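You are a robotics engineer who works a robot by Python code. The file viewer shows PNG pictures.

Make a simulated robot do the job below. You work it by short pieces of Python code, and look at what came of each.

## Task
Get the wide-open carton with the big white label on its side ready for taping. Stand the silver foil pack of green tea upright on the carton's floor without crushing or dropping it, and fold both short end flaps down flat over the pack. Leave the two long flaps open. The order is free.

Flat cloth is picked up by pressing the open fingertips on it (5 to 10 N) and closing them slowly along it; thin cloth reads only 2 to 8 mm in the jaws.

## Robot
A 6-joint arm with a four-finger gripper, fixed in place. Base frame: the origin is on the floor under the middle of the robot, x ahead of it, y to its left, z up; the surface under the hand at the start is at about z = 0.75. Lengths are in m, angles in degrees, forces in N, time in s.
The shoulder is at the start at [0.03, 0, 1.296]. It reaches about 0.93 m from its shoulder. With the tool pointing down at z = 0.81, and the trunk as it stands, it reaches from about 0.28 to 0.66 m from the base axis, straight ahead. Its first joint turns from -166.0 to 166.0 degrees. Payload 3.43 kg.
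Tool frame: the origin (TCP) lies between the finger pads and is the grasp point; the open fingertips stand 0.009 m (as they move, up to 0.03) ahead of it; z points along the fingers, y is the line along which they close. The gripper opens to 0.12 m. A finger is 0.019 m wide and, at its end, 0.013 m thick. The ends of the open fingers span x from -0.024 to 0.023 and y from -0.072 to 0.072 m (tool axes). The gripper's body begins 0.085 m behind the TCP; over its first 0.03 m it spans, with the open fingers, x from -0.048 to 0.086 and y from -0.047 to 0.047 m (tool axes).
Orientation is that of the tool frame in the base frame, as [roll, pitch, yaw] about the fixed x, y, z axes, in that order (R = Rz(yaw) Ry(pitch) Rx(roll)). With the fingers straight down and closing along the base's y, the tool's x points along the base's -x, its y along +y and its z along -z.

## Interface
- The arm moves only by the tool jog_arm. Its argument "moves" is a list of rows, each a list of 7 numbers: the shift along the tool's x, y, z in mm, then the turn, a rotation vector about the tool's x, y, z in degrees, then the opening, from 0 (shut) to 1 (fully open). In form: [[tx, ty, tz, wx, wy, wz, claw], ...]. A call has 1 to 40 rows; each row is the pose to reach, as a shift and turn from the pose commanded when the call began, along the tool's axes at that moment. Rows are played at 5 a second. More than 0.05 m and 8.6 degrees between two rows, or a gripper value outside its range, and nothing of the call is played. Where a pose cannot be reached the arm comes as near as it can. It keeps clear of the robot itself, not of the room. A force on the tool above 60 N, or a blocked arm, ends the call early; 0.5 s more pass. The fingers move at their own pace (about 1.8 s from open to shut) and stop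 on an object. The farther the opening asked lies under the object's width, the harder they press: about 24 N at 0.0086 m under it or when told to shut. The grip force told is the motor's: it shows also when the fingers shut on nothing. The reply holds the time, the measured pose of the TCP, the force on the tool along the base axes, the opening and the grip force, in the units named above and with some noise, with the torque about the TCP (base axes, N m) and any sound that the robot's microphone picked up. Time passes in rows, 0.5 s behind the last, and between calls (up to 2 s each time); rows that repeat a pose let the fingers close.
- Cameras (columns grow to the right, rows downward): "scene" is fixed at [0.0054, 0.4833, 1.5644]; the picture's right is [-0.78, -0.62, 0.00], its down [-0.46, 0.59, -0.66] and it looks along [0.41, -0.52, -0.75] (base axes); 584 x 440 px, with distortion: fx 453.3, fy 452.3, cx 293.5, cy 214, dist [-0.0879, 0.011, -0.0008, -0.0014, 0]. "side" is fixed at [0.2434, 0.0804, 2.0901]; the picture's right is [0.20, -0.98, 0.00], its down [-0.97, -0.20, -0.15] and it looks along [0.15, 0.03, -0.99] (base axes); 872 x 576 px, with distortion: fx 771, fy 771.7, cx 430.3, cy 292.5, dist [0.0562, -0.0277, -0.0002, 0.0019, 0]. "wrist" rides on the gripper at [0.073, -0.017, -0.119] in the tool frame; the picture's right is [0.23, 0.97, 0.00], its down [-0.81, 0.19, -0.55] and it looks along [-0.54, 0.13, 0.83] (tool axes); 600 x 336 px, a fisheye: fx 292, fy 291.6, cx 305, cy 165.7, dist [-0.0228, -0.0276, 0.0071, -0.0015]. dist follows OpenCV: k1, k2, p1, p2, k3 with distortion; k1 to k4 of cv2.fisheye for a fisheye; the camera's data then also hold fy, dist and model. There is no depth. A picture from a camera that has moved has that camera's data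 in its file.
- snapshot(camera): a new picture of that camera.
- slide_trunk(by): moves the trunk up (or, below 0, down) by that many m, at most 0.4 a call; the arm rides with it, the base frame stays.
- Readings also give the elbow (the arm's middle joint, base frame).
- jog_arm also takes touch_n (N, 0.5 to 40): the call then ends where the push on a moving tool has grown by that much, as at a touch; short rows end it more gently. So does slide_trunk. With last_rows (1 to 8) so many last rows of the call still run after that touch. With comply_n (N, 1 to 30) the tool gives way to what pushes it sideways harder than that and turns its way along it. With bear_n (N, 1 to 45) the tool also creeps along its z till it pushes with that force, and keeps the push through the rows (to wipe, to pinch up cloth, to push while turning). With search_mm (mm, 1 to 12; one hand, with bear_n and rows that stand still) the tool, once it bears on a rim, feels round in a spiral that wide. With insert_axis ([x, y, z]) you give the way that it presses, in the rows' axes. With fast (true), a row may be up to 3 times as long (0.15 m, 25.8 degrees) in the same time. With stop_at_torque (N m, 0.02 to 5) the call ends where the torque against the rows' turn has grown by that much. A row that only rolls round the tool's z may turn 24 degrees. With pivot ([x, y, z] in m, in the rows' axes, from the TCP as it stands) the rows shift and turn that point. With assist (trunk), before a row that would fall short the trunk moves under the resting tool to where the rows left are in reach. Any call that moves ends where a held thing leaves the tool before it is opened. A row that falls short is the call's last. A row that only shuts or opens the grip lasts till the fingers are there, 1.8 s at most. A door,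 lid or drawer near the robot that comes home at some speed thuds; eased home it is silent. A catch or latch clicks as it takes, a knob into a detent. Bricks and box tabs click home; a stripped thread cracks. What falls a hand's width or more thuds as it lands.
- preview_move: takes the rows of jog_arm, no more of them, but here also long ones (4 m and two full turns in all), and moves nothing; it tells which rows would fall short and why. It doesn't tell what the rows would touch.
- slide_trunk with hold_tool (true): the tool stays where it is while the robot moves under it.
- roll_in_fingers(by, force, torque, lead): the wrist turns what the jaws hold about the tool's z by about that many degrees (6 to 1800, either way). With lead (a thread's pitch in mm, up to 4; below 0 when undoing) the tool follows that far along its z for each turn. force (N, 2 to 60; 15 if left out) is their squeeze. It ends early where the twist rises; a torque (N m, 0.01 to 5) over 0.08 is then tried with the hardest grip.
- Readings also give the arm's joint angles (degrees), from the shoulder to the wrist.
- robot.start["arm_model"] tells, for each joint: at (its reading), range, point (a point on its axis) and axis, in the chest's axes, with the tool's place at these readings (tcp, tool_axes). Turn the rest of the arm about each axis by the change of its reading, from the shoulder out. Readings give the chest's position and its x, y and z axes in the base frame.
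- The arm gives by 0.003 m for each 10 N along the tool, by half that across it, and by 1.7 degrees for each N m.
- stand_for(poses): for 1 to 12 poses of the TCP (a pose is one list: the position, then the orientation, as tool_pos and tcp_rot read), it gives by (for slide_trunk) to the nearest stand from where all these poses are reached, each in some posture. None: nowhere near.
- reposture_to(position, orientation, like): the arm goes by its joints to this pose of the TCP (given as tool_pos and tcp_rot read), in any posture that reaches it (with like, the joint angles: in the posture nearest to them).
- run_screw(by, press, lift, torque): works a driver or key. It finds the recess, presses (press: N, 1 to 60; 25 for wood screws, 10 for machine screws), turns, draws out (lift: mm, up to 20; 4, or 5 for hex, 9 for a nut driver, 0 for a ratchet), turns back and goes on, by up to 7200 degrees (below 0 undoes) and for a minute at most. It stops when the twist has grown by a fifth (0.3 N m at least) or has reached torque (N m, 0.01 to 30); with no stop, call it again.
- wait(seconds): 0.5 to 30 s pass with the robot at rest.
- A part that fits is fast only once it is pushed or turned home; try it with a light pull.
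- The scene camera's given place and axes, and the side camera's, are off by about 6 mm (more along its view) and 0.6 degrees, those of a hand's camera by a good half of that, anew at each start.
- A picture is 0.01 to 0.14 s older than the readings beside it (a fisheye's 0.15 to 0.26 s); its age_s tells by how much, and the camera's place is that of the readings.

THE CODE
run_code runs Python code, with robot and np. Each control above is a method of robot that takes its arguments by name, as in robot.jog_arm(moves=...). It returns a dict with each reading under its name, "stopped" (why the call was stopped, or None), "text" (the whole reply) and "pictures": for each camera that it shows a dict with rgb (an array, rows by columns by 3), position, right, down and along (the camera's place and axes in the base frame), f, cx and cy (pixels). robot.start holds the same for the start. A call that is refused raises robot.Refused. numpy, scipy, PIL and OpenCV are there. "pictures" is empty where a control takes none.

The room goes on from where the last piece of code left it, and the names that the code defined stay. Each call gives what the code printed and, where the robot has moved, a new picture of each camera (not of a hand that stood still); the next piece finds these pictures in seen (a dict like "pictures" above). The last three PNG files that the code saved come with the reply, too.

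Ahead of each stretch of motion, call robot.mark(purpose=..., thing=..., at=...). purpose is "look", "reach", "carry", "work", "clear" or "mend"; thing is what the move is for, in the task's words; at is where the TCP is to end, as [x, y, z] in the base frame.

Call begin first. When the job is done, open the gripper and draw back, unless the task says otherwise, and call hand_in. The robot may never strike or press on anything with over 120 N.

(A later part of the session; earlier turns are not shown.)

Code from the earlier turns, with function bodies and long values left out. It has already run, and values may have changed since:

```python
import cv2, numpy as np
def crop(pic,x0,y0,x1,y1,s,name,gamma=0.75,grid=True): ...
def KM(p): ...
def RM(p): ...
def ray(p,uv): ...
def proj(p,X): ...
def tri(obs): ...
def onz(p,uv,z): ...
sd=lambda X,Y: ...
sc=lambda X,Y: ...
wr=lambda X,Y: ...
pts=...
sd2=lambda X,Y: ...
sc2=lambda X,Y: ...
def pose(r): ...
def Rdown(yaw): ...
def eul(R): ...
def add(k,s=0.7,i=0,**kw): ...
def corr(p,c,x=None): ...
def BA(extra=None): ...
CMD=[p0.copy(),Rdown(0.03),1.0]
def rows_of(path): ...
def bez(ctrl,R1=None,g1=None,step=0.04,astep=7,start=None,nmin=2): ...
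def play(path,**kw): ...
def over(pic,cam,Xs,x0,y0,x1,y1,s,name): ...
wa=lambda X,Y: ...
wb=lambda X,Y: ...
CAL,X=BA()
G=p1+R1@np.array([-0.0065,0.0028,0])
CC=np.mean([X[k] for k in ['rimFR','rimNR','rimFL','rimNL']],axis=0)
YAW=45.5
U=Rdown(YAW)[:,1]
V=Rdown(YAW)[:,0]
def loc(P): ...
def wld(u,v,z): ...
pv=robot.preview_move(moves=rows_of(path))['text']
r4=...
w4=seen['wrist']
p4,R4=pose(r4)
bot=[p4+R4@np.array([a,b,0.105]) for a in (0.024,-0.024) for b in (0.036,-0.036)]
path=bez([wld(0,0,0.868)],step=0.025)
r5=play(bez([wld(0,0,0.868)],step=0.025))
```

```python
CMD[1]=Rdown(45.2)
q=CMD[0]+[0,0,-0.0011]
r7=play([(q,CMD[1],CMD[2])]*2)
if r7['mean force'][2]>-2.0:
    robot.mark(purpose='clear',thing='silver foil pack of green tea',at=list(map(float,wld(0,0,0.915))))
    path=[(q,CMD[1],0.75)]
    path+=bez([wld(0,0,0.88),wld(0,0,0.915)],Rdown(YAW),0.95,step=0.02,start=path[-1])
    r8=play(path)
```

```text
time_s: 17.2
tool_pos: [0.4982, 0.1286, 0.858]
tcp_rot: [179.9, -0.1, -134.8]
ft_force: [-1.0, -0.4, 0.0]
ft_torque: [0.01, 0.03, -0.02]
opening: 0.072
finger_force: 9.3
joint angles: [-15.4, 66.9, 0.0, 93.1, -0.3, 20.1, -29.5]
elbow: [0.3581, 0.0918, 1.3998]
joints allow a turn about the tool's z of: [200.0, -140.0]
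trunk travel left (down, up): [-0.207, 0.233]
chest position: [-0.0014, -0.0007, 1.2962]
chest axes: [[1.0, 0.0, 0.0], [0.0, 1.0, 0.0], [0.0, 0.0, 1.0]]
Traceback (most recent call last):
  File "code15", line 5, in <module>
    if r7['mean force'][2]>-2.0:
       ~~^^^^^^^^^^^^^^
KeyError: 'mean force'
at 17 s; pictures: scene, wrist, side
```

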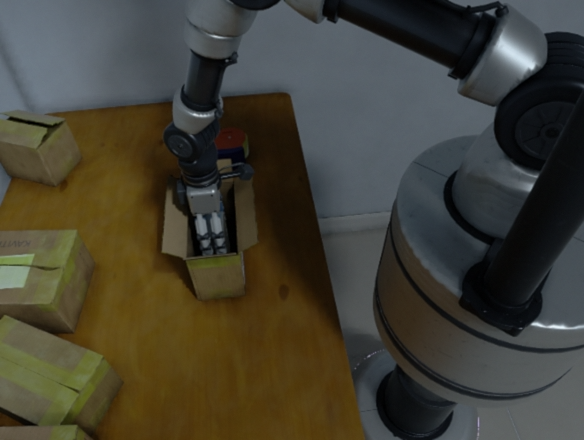

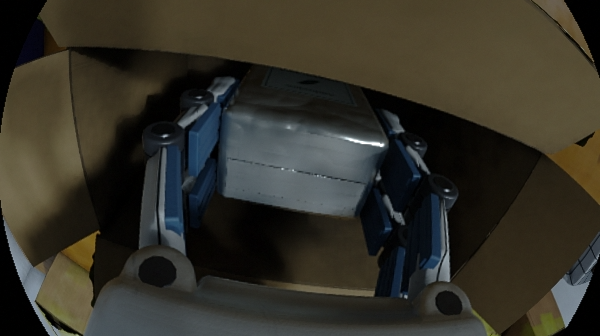

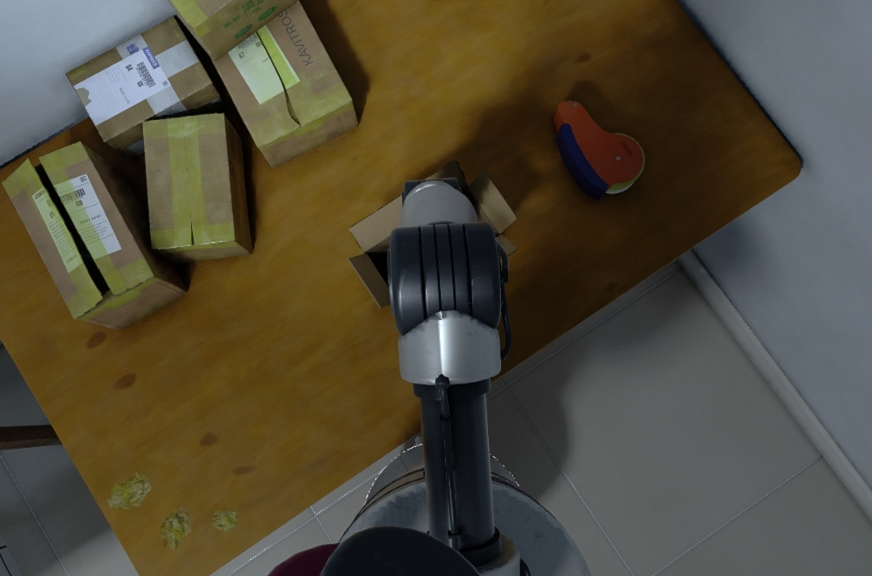

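```python
robot.mark(purpose='clear',thing='silver foil pack of green tea',at=list(map(float,wld(0,0,0.915))))
path=[(q,CMD[1],0.75)]
path+=bez([wld(0,0,0.88),wld(0,0,0.915)],Rdown(YAW),0.92,step=0.02,start=path[-1])
r8=play(path)
path=bez([wld(0,0,0.975),wld(0.085,0,0.995),wld(0.08,0,0.96),wld(0.078,0,0.931)],None,1.0,step=0.02)
print(np.array([loc(a) for a,_,_ in path]))
if r8['stopped'] is None and r8['ft_force'][2]>-1.8:
    robot.mark(purpose='reach',thing='left short end flap',at=list(map(float,path[-1][0])))
    r9=play(path); print(loc(r9['tool_pos']))
```

```text
time_s: 19.2
tool_pos: [0.4973, 0.1292, 0.916]
tcp_rot: [-179.8, 0.1, -134.3]
ft_force: [-0.3, -0.4, -0.9]
ft_torque: [-0.03, -0.04, 0.04]
opening: 0.1105
finger_force: 0.1
joint angles: [-15.5, 58.4, 0.0, 98.3, -0.3, 23.1, -29.9]
elbow: [0.3401, 0.087, 1.4509]
joints allow a turn about the tool's z of: [200.0, -140.0]
trunk travel left (down, up): [-0.207, 0.233]
chest position: [-0.0014, -0.0007, 1.2961]
chest axes: [[1.0, 0.0, 0.0], [0.0, 1.0, 0.0], [0.0, 0.0, 1.0]]
[[ 0.0003 -0.      0.9208]
 [ 0.0034  0.      0.934 ]
 [ 0.0119 -0.      0.9491]
 [ 0.0242  0.      0.9611]
 [ 0.0394  0.      0.9693]
 [ 0.0564  0.      0.9723]
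 [ 0.072   0.      0.9658]
 [ 0.0783  0.      0.95  ]
 [ 0.0784  0.      0.9366]
 [ 0.078   0.      0.931 ]]
time_s: 21.7
tool_pos: [0.4421, 0.1846, 0.9323]
tcp_rot: [179.9, 0.2, -134.4]
ft_force: [0.9, -0.3, -0.4]
ft_torque: [-0.02, 0.0, 0.01]
opening: 0.118
finger_force: 0.1
joint angles: [-23.9, 53.7, 0.0, 106.9, 0.7, 19.2, -22.4]
elbow: [0.3127, 0.1253, 1.4716]
joints allow a turn about the tool's z of: [190.0, -150.0]
trunk travel left (down, up): [-0.207, 0.233]
chest position: [-0.0013, -0.0007, 1.2961]
chest axes: [[1.0, 0.0, -0.0001], [0.0, 1.0, 0.0], [0.0001, 0.0, 1.0]]
[ 0.0782 -0.0008  0.9323]
at 22 s; pictures: scene, wrist, side
```

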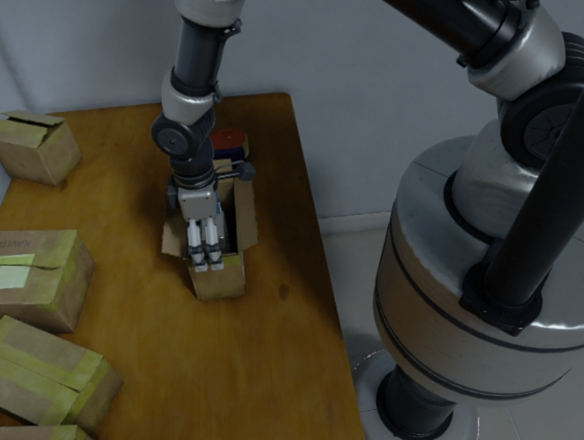

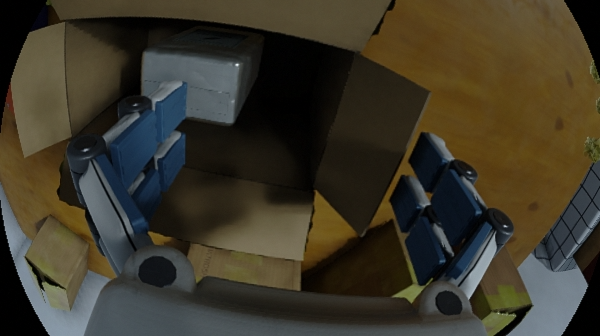

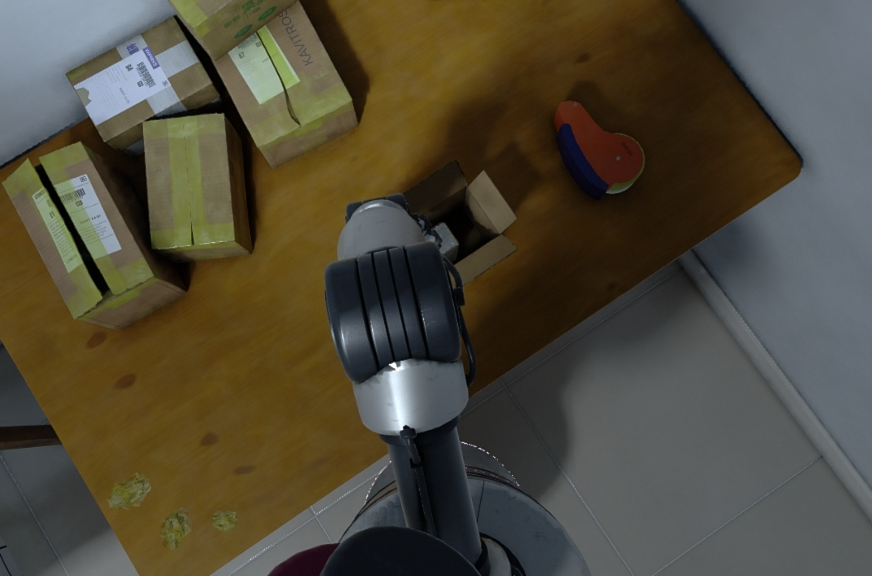

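```python
w9=robot.snapshot(camera='wrist')['pictures']['wrist']
over(w9,'wrist',[X[k] for k in pts],280,20,480,280,4,'a.png')
over(w9,'wrist',[X[k] for k in pts]+[wld(a,b,0.868) for a in (.036,-.036) for b in (.024,-.024)],0,0,290,220,4,'b.png')
```

```text
at 22 s; pictures: a.png, b.png
```

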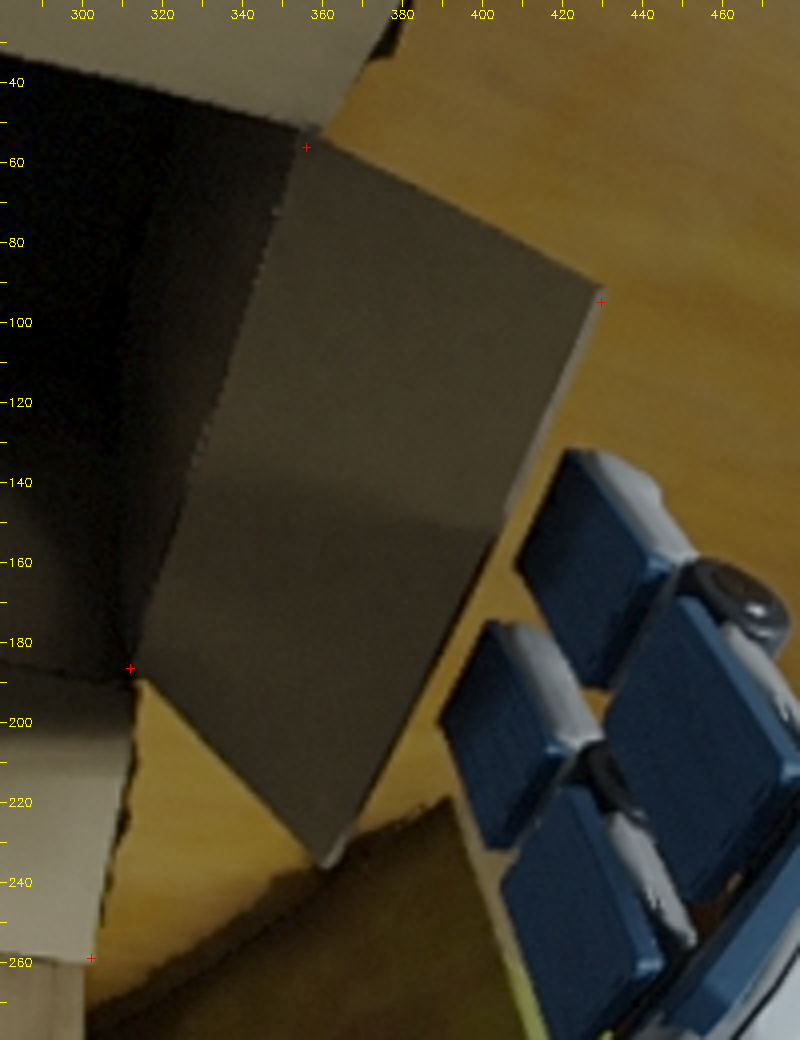

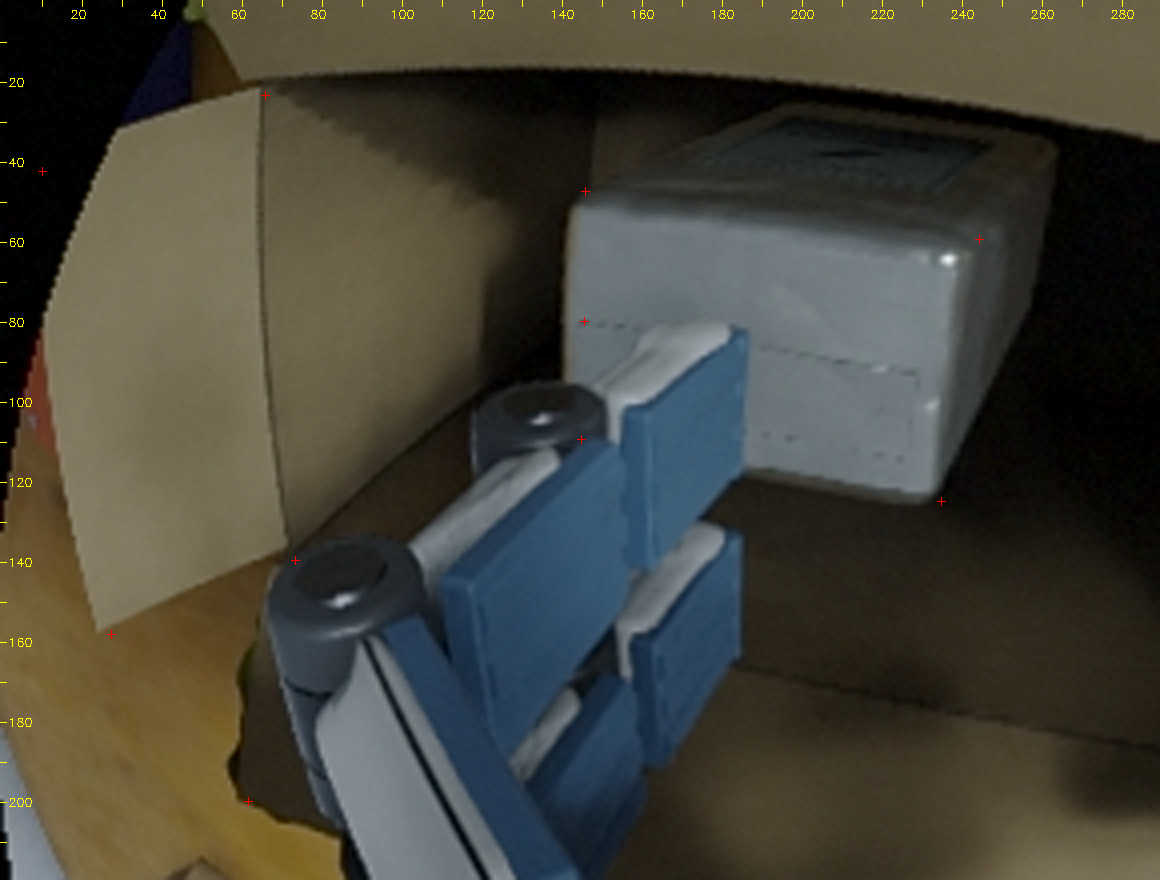

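```python
HU,HZ,FL=0.099,0.893,0.049
def arc(th,sg,rad=0.039):
    t=np.radians(th); d=np.array([-np.sin(t),np.cos(t)]); n=np.array([np.cos(t),np.sin(t)])
    f=np.array([HU,HZ])+0.0015*n+(FL*d-[0,FL-rad] if th<0 else rad*d)
    return (wld(sg*(f[0]-0.0595),0,f[1]+0.009),Rdown(YAW),1.0)
robot.mark(purpose='work',thing='left short end flap',at=list(map(float,arc(90,1)[0])))
path=[(wld(0.074,0,0.9315),Rdown(YAW),1.0)]+[arc(t,1) for t in range(-36,29,8)]
r10=play(path); print(loc(r10['tool_pos']))
```

```text
time_s: 24.1
tool_pos: [0.4806, 0.1465, 0.9375]
tcp_rot: [179.8, 0.3, -134.2]
ft_force: [0.3, -0.3, -0.4]
ft_torque: [0.0, 0.03, -0.03]
opening: 0.118
finger_force: 0.0
joint angles: [-17.6, 54.6, 0.0, 101.8, 0.7, 23.5, -28.7]
elbow: [0.3242, 0.0929, 1.4705]
joints allow a turn about the tool's z of: [200.0, -140.0]
trunk travel left (down, up): [-0.207, 0.233]
chest position: [-0.0012, -0.0008, 1.2961]
chest axes: [[1.0, 0.0, -0.0002], [0.0, 1.0, 0.0001], [0.0002, -0.0001, 1.0]]
[ 0.0241 -0.0006  0.9375]
at 24 s; pictures: scene, wrist, side
```

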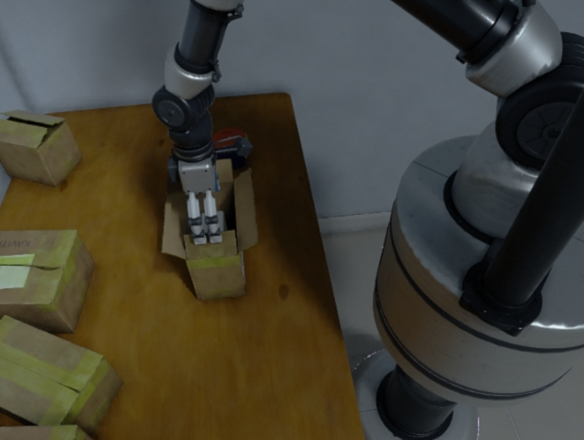

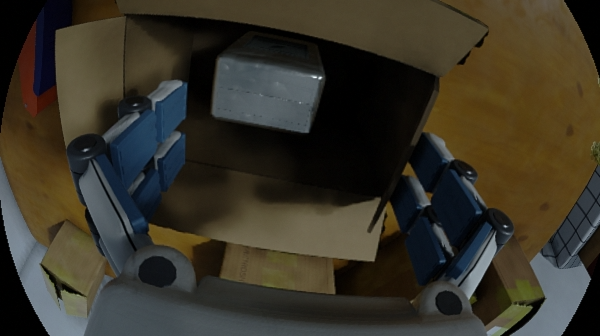

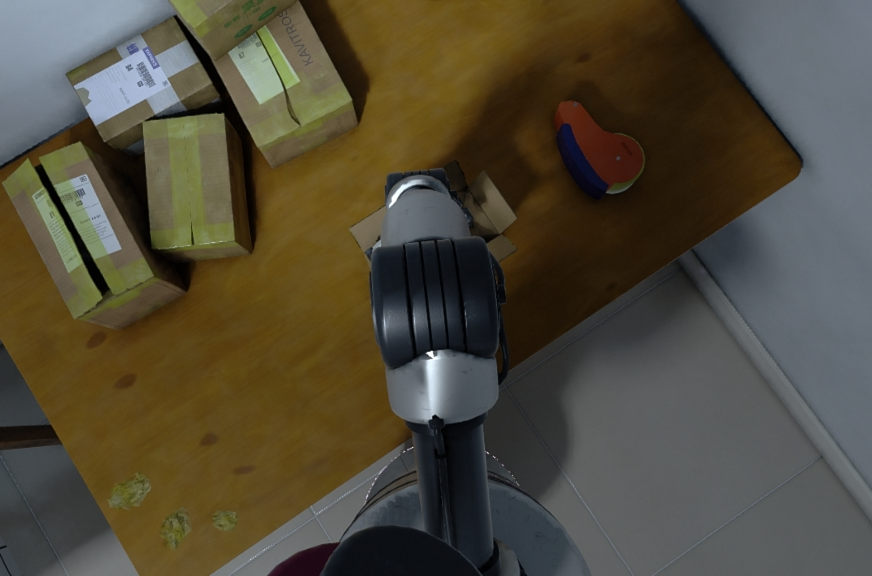

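```python
path=[arc(t,1) for t in (36,45,54,63,72,80,86,90)]
r11=play(path); print(loc(r11['tool_pos']))
def flap_pts(th,sg,off=0.0015):
    t=np.radians(th); f=np.array([HU,HZ])+FL*np.array([-np.sin(t),np.cos(t)])+off*np.array([np.cos(t),np.sin(t)])
    return [wld(sg*f[0],v,f[1]) for v in (0.047,-0.047)]
w11=robot.snapshot(camera='wrist')['pictures']['wrist']; s11=robot.snapshot(camera='scene')['pictures']['scene']
FP=sum([flap_pts(t,1) for t in (70,80,90,100)],[])
over(w11,'wrist',FP+[X['rimNL'],X['rimFL']],340,30,540,280,4,'a.png')
over(s11,'scene',FP+[X['rimNL'],X['rimFL']],150,190,270,310,8,'b.png')
```

```text
time_s: 26.0
tool_pos: [0.4972, 0.1297, 0.9053]
tcp_rot: [179.5, 0.2, -134.3]
ft_force: [-0.4, -0.9, 3.3]
ft_torque: [0.14, 0.25, 0.04]
opening: 0.1188
finger_force: 1.6
joint angles: [-15.2, 60.1, 0.0, 97.2, 1.2, 22.7, -31.6]
elbow: [0.3428, 0.0842, 1.4398]
joints allow a turn about the tool's z of: [200.0, -140.0]
trunk travel left (down, up): [-0.207, 0.233]
chest position: [-0.0015, -0.0008, 1.2962]
chest axes: [[1.0, 0.0, 0.0001], [0.0, 1.0, 0.0001], [-0.0001, -0.0001, 1.0]]
heard: thud
[ 0.0005 -0.0003  0.9053]
at 26 s; pictures: scene, wrist, side, a.png, b.png
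```

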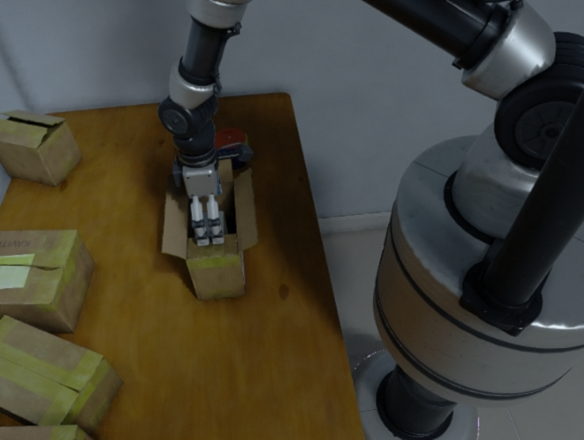

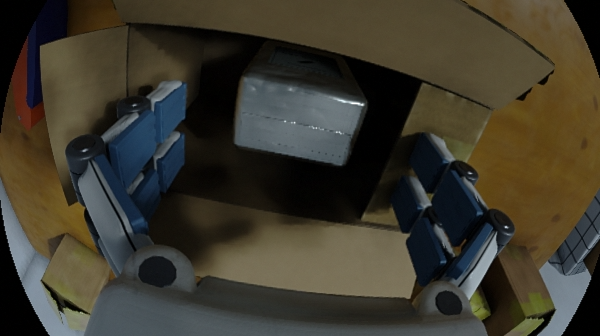

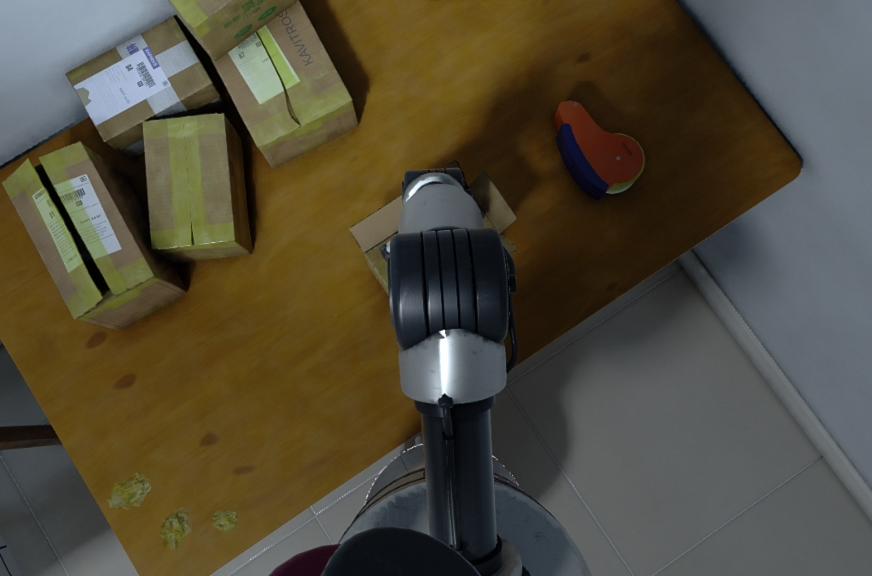

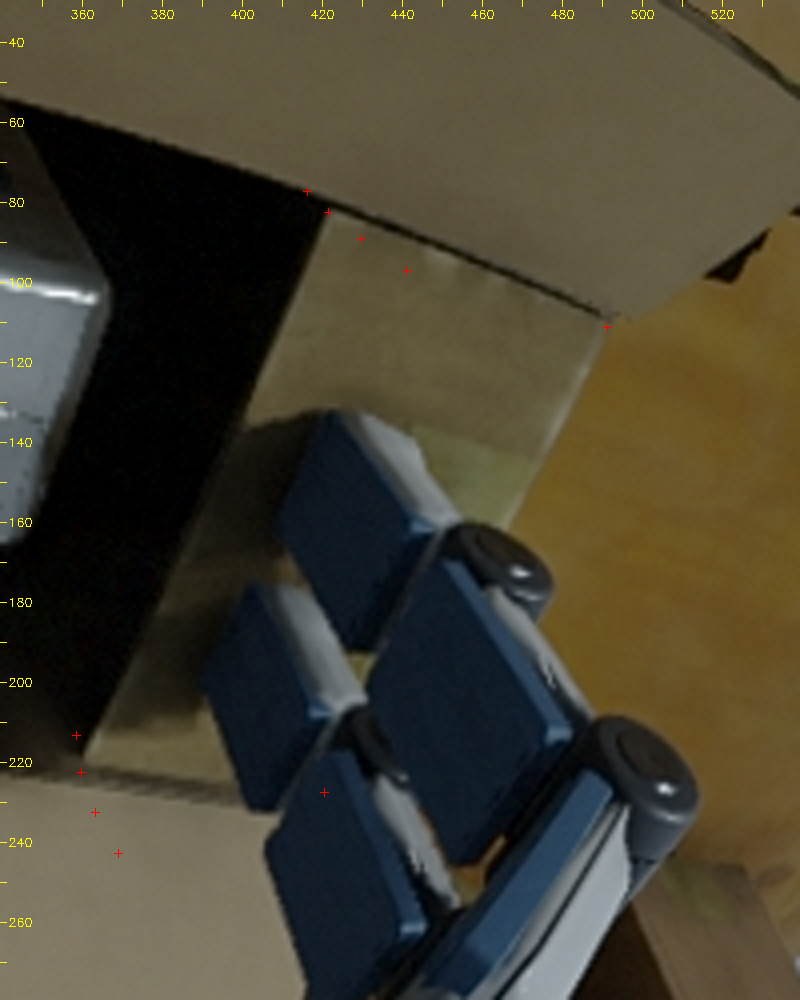

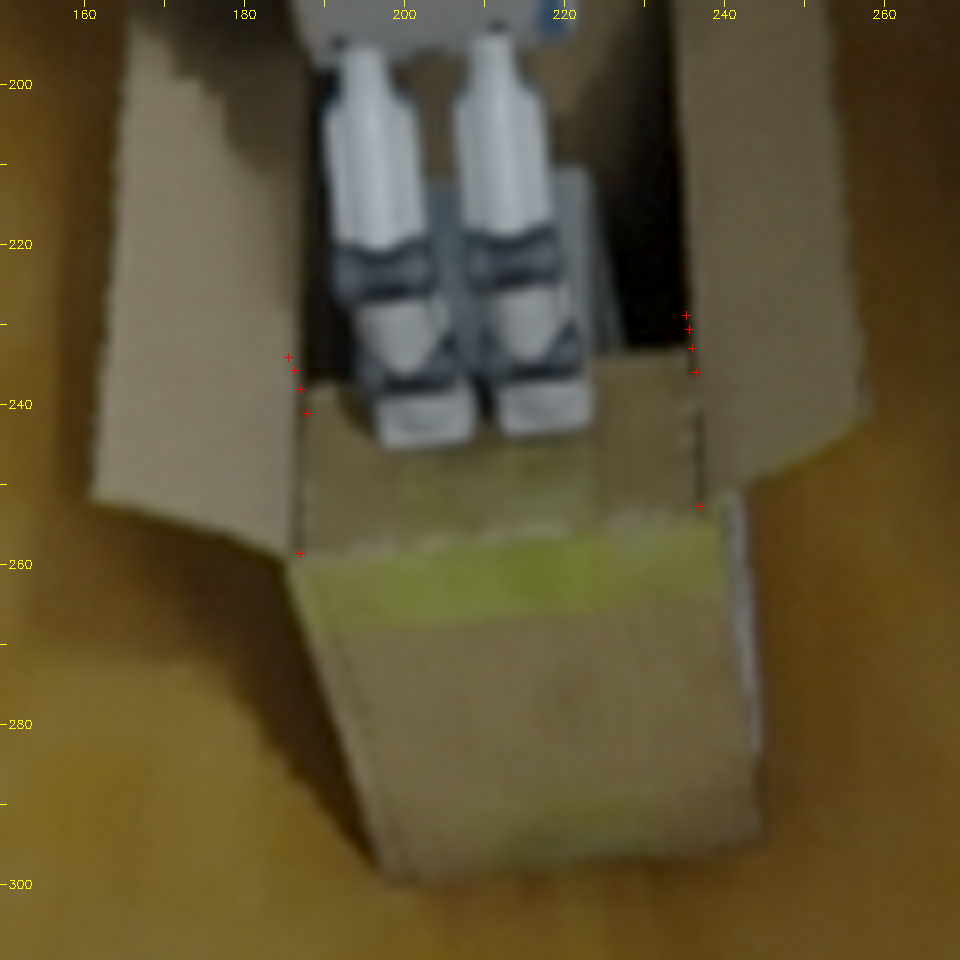

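```python
path=bez([wld(0,0,0.98),wld(-0.085,0,1.0),wld(-0.079,0,0.96),wld(-0.077,0,0.931)],None,1.0,step=0.02)
print(np.array([loc(a) for a,_,_ in path]))
robot.mark(purpose='reach',thing='right short end flap',at=list(map(float,path[-1][0])))
r12=play(path); print(loc(r12['tool_pos']))
w12=robot.snapshot(camera='wrist')['pictures']['wrist']; s12=robot.snapshot(camera='scene')['pictures']['scene']
over(w12,'wrist',FP+[X[k] for k in pts],100,0,600,300,2,'a.png')
over(s12,'scene',FP+[X['rimNL'],X['rimFL']],150,190,270,310,8,'b.png')
```

```text
[[ 0.0003  0.      0.9089]
 [-0.0014 -0.      0.9212]
 [-0.0068  0.      0.9374]
 [-0.0157  0.      0.9521]
 [-0.0278 -0.      0.9642]
 [-0.0428  0.      0.9725]
 [-0.0597 -0.      0.9743]
 [-0.0734 -0.      0.9648]
 [-0.0776  0.      0.9484]
 [-0.0774 -0.      0.9362]
 [-0.077  -0.      0.931 ]]
time_s: 28.6
tool_pos: [0.5524, 0.0767, 0.9319]
tcp_rot: [-179.9, 0.2, -134.3]
ft_force: [-0.3, 0.3, 1.2]
ft_torque: [-0.03, -0.01, 0.0]
opening: 0.118
finger_force: 0.1
joint angles: [-8.2, 60.4, 0.0, 88.2, 0.1, 31.3, -37.6]
elbow: [0.3525, 0.0488, 1.4375]
joints allow a turn about the tool's z of: [210.0, -130.0]
trunk travel left (down, up): [-0.207, 0.233]
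chest position: [-0.0014, -0.0006, 1.2962]
chest axes: [[1.0, 0.0, 0.0], [0.0, 1.0, -0.0001], [0.0, 0.0001, 1.0]]
[-0.0761 -0.0012  0.9319]
at 29 s; pictures: scene, wrist, side, a.png, b.png
```

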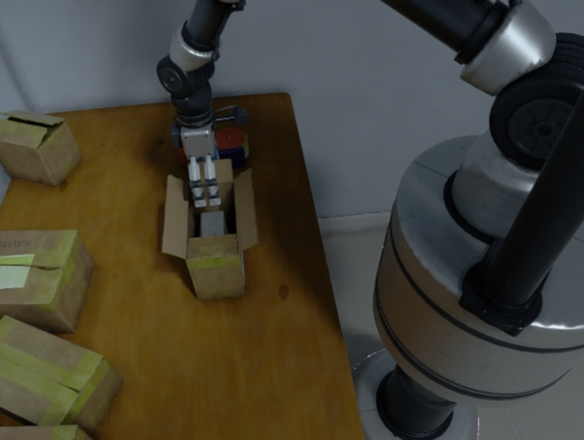

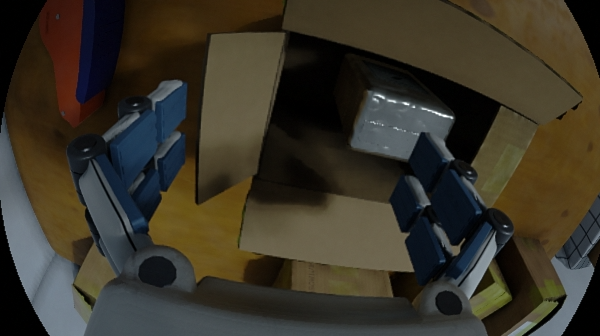

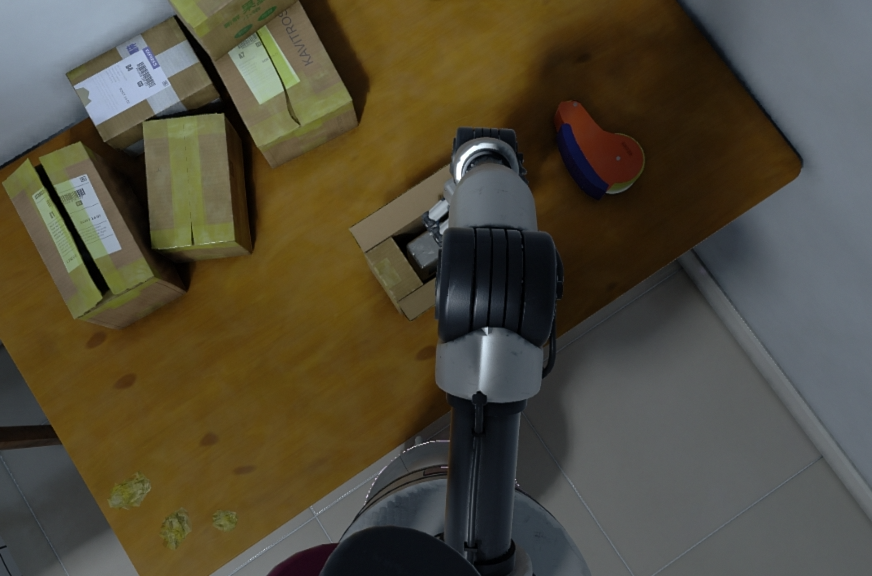

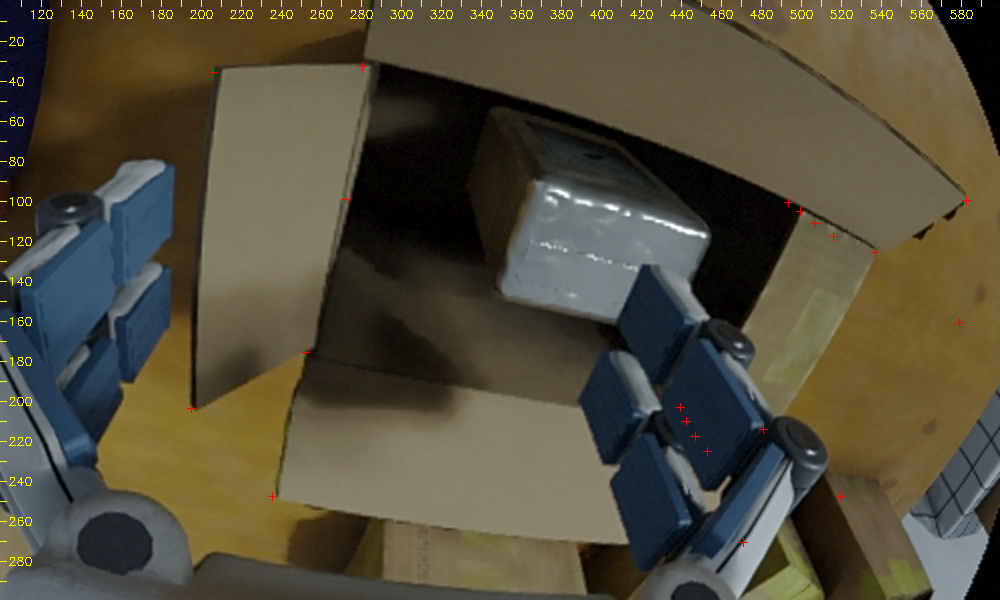

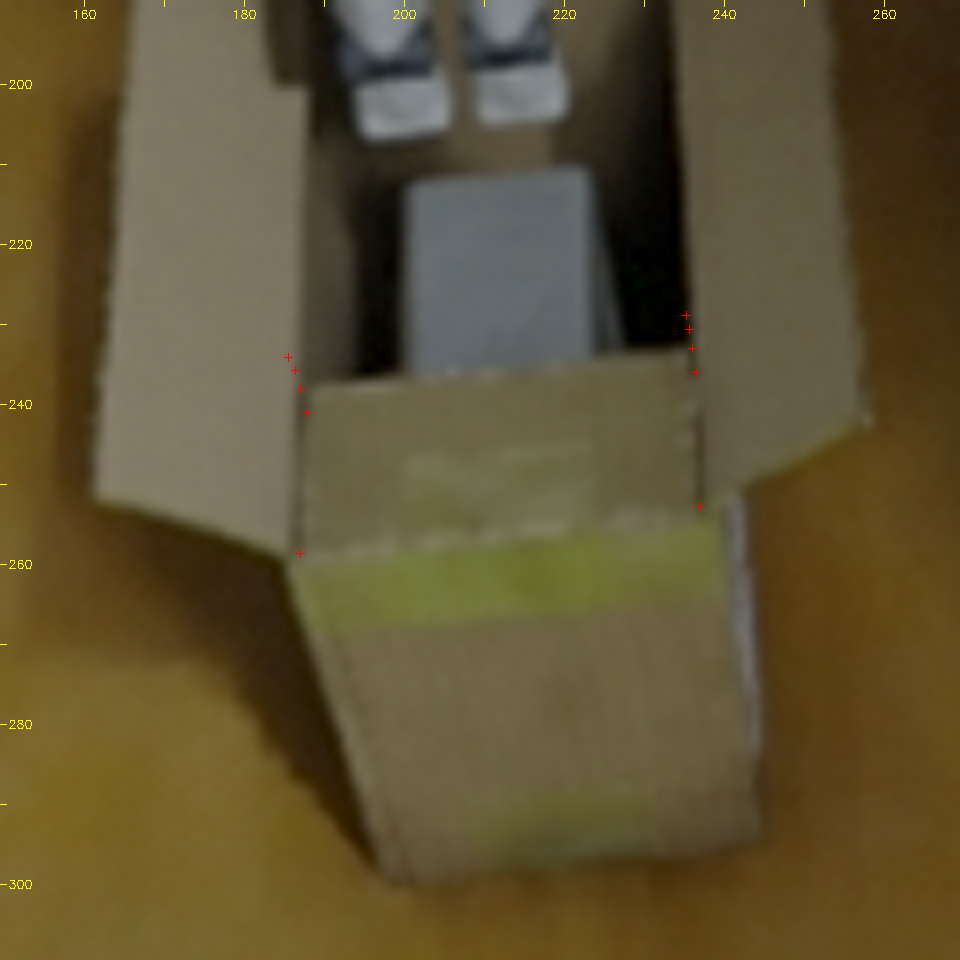

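```python
HU=0.098
robot.mark(purpose='work',thing='right short end flap',at=list(map(float,arc(90,-1)[0])))
path=[(wld(-0.073,0,0.9315),Rdown(YAW),1.0)]+[arc(t,-1,0.0385) for t in list(range(-36,61,8))+[67,73,77,80,82,83.5,85,86,87,88,89,90]]
r13=play(path); print(loc(r13['tool_pos']))
w13=robot.snapshot(camera='wrist')['pictures']['wrist']
FPR=sum([flap_pts(t,-1) for t in (70,80,90,100)],[])
over(w13,'wrist',FP+FPR,50,0,550,280,2,'a.png')
```

```text
time_s: 34.0
tool_pos: [0.4974, 0.1285, 0.9058]
tcp_rot: [-179.9, 0.3, -134.2]
ft_force: [-0.3, 0.6, 4.6]
ft_torque: [0.03, 0.06, -0.02]
opening: 0.119
finger_force: 1.1
joint angles: [-15.4, 60.0, 0.0, 97.2, 0.2, 22.6, -30.6]
elbow: [0.3412, 0.0843, 1.4411]
joints allow a turn about the tool's z of: [200.0, -140.0]
trunk travel left (down, up): [-0.207, 0.233]
chest position: [-0.0017, -0.0008, 1.2962]
chest axes: [[1.0, 0.0, 0.0002], [0.0, 1.0, 0.0001], [-0.0002, -0.0001, 1.0]]
[-0.0005  0.0004  0.9058]
at 34 s; pictures: scene, wrist, side, a.png
```

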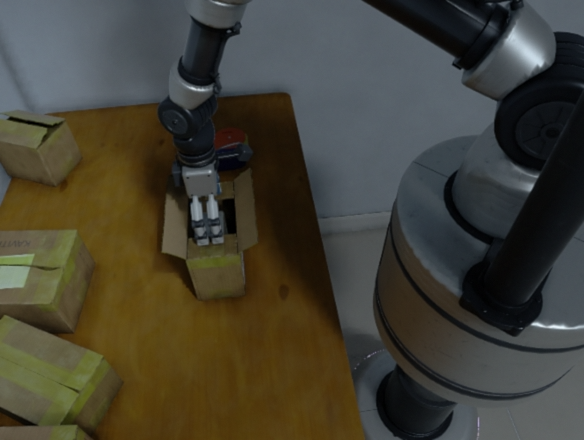

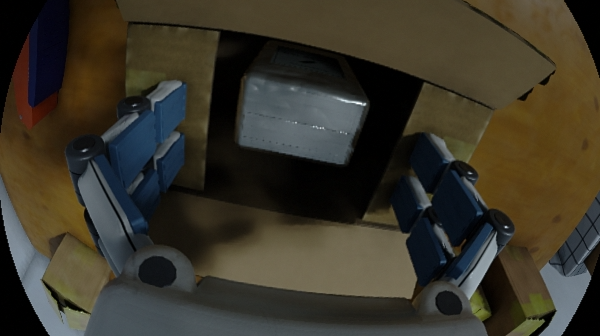

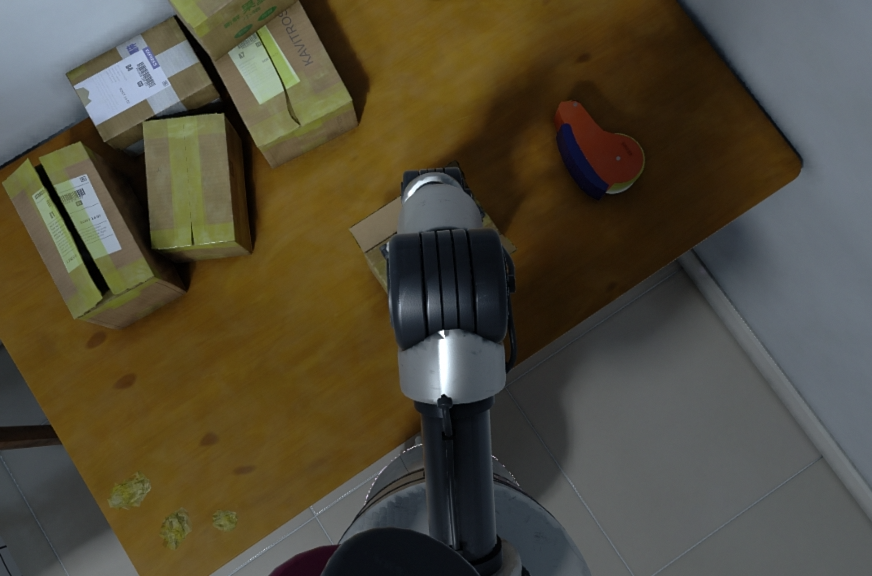

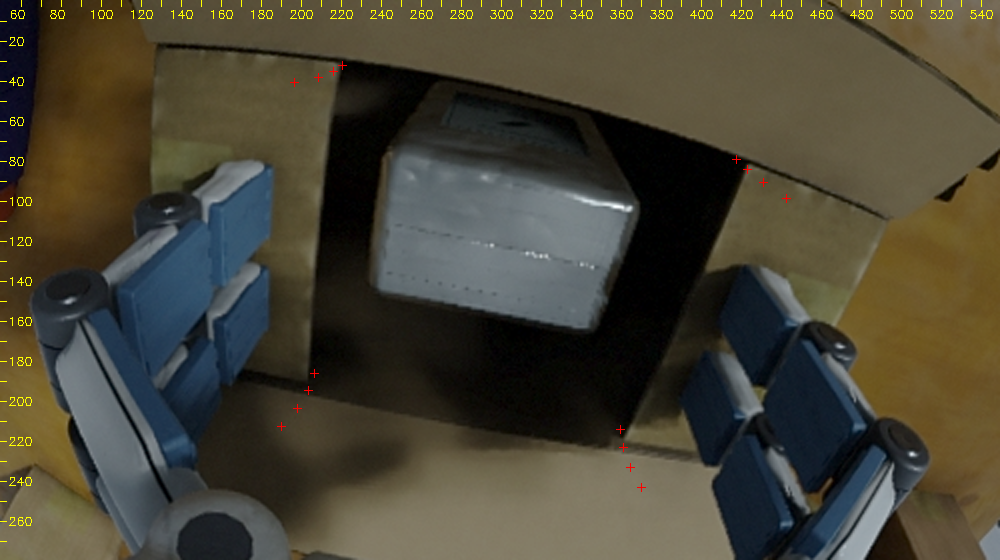

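```python
end=wld(-0.13,0.06,1.08)
robot.mark(purpose='clear',thing='carton with the big white label',at=list(map(float,end)))
r14=play(bez([wld(0,0,1.04),end],step=0.04))
sE={c:robot.snapshot(camera=c)['pictures'][c] for c in ('scene','side','wrist')}
over(sE['scene'],'scene',FP+FPR+[X[k] for k in ('lFR','lFL','lNR','lNL')],140,150,280,310,6,'a.png')
over(sE['side'],'side',[X[k] for k in ('lFR','lFL','lNR','lNL')],335,145,535,335,5,'b.png')
```

```text
time_s: 36.3
tool_pos: [0.5488, -0.0061, 1.0808]
tcp_rot: [-179.9, 0.3, -134.3]
ft_force: [0.0, -1.1, -0.3]
ft_torque: [0.0, -0.01, 0.03]
opening: 0.118
finger_force: 0.3
joint angles: [0.6, 41.7, 0.0, 93.9, 0.2, 44.3, -46.5]
elbow: [0.2952, -0.0018, 1.535]
joints allow a turn about the tool's z of: [220.0, -120.0]
trunk travel left (down, up): [-0.207, 0.233]
chest position: [-0.0014, -0.0007, 1.2961]
chest axes: [[1.0, 0.0, 0.0], [0.0, 1.0, 0.0], [0.0, 0.0, 1.0]]
at 36 s; pictures: scene, wrist, side, a.png, b.png
```

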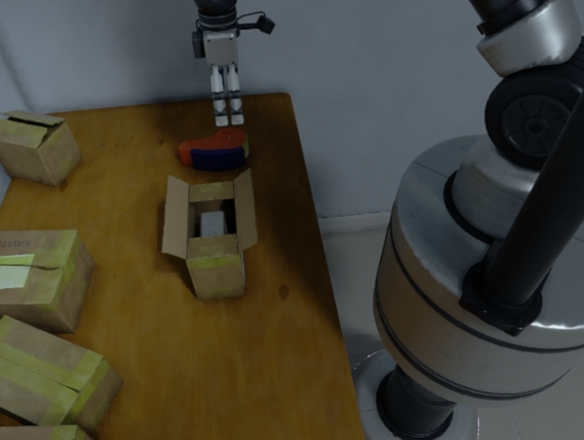

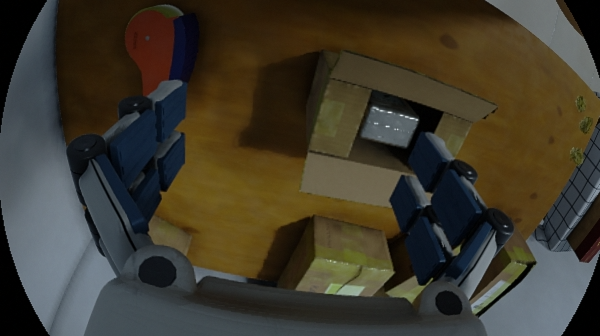

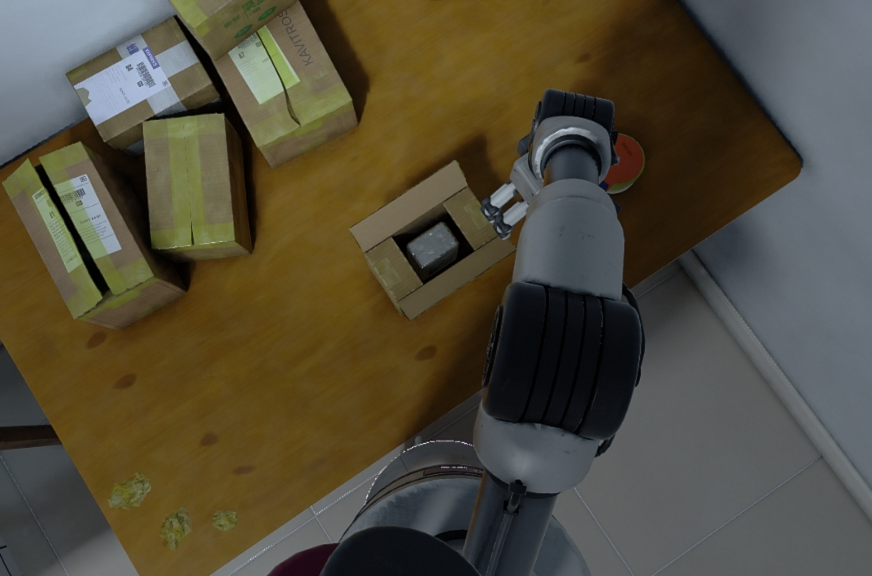

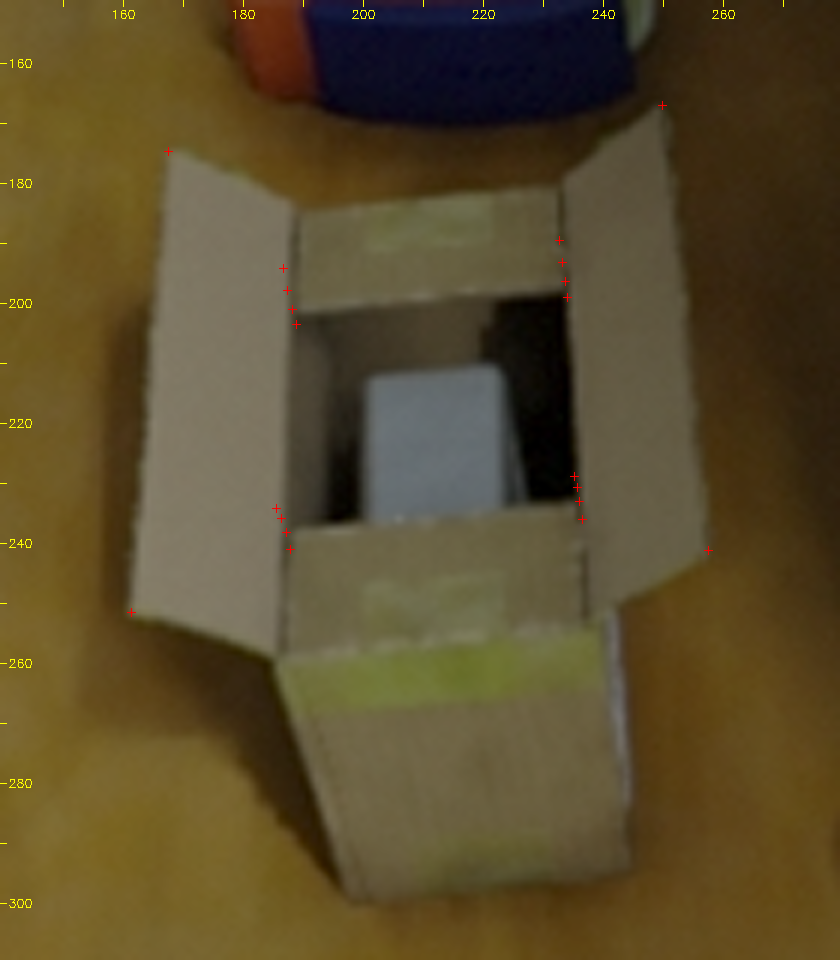

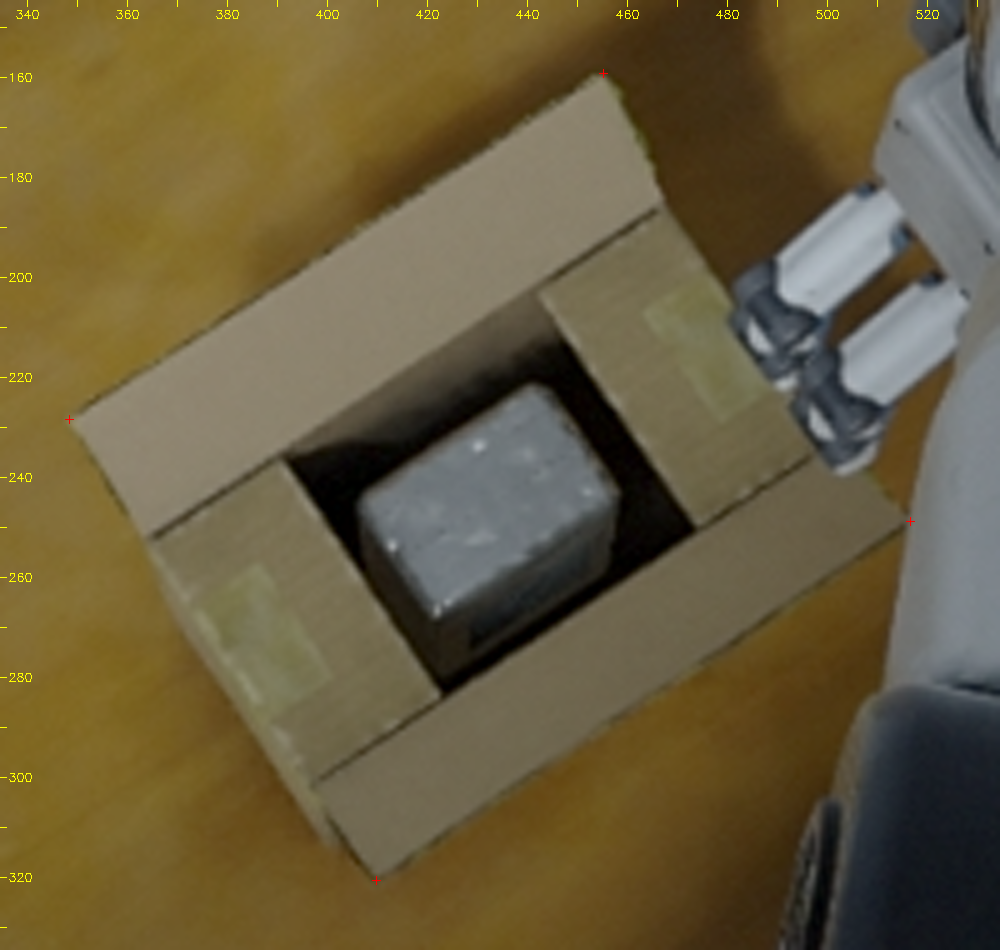

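Request:
hand_in()

```text
Handed in.
```

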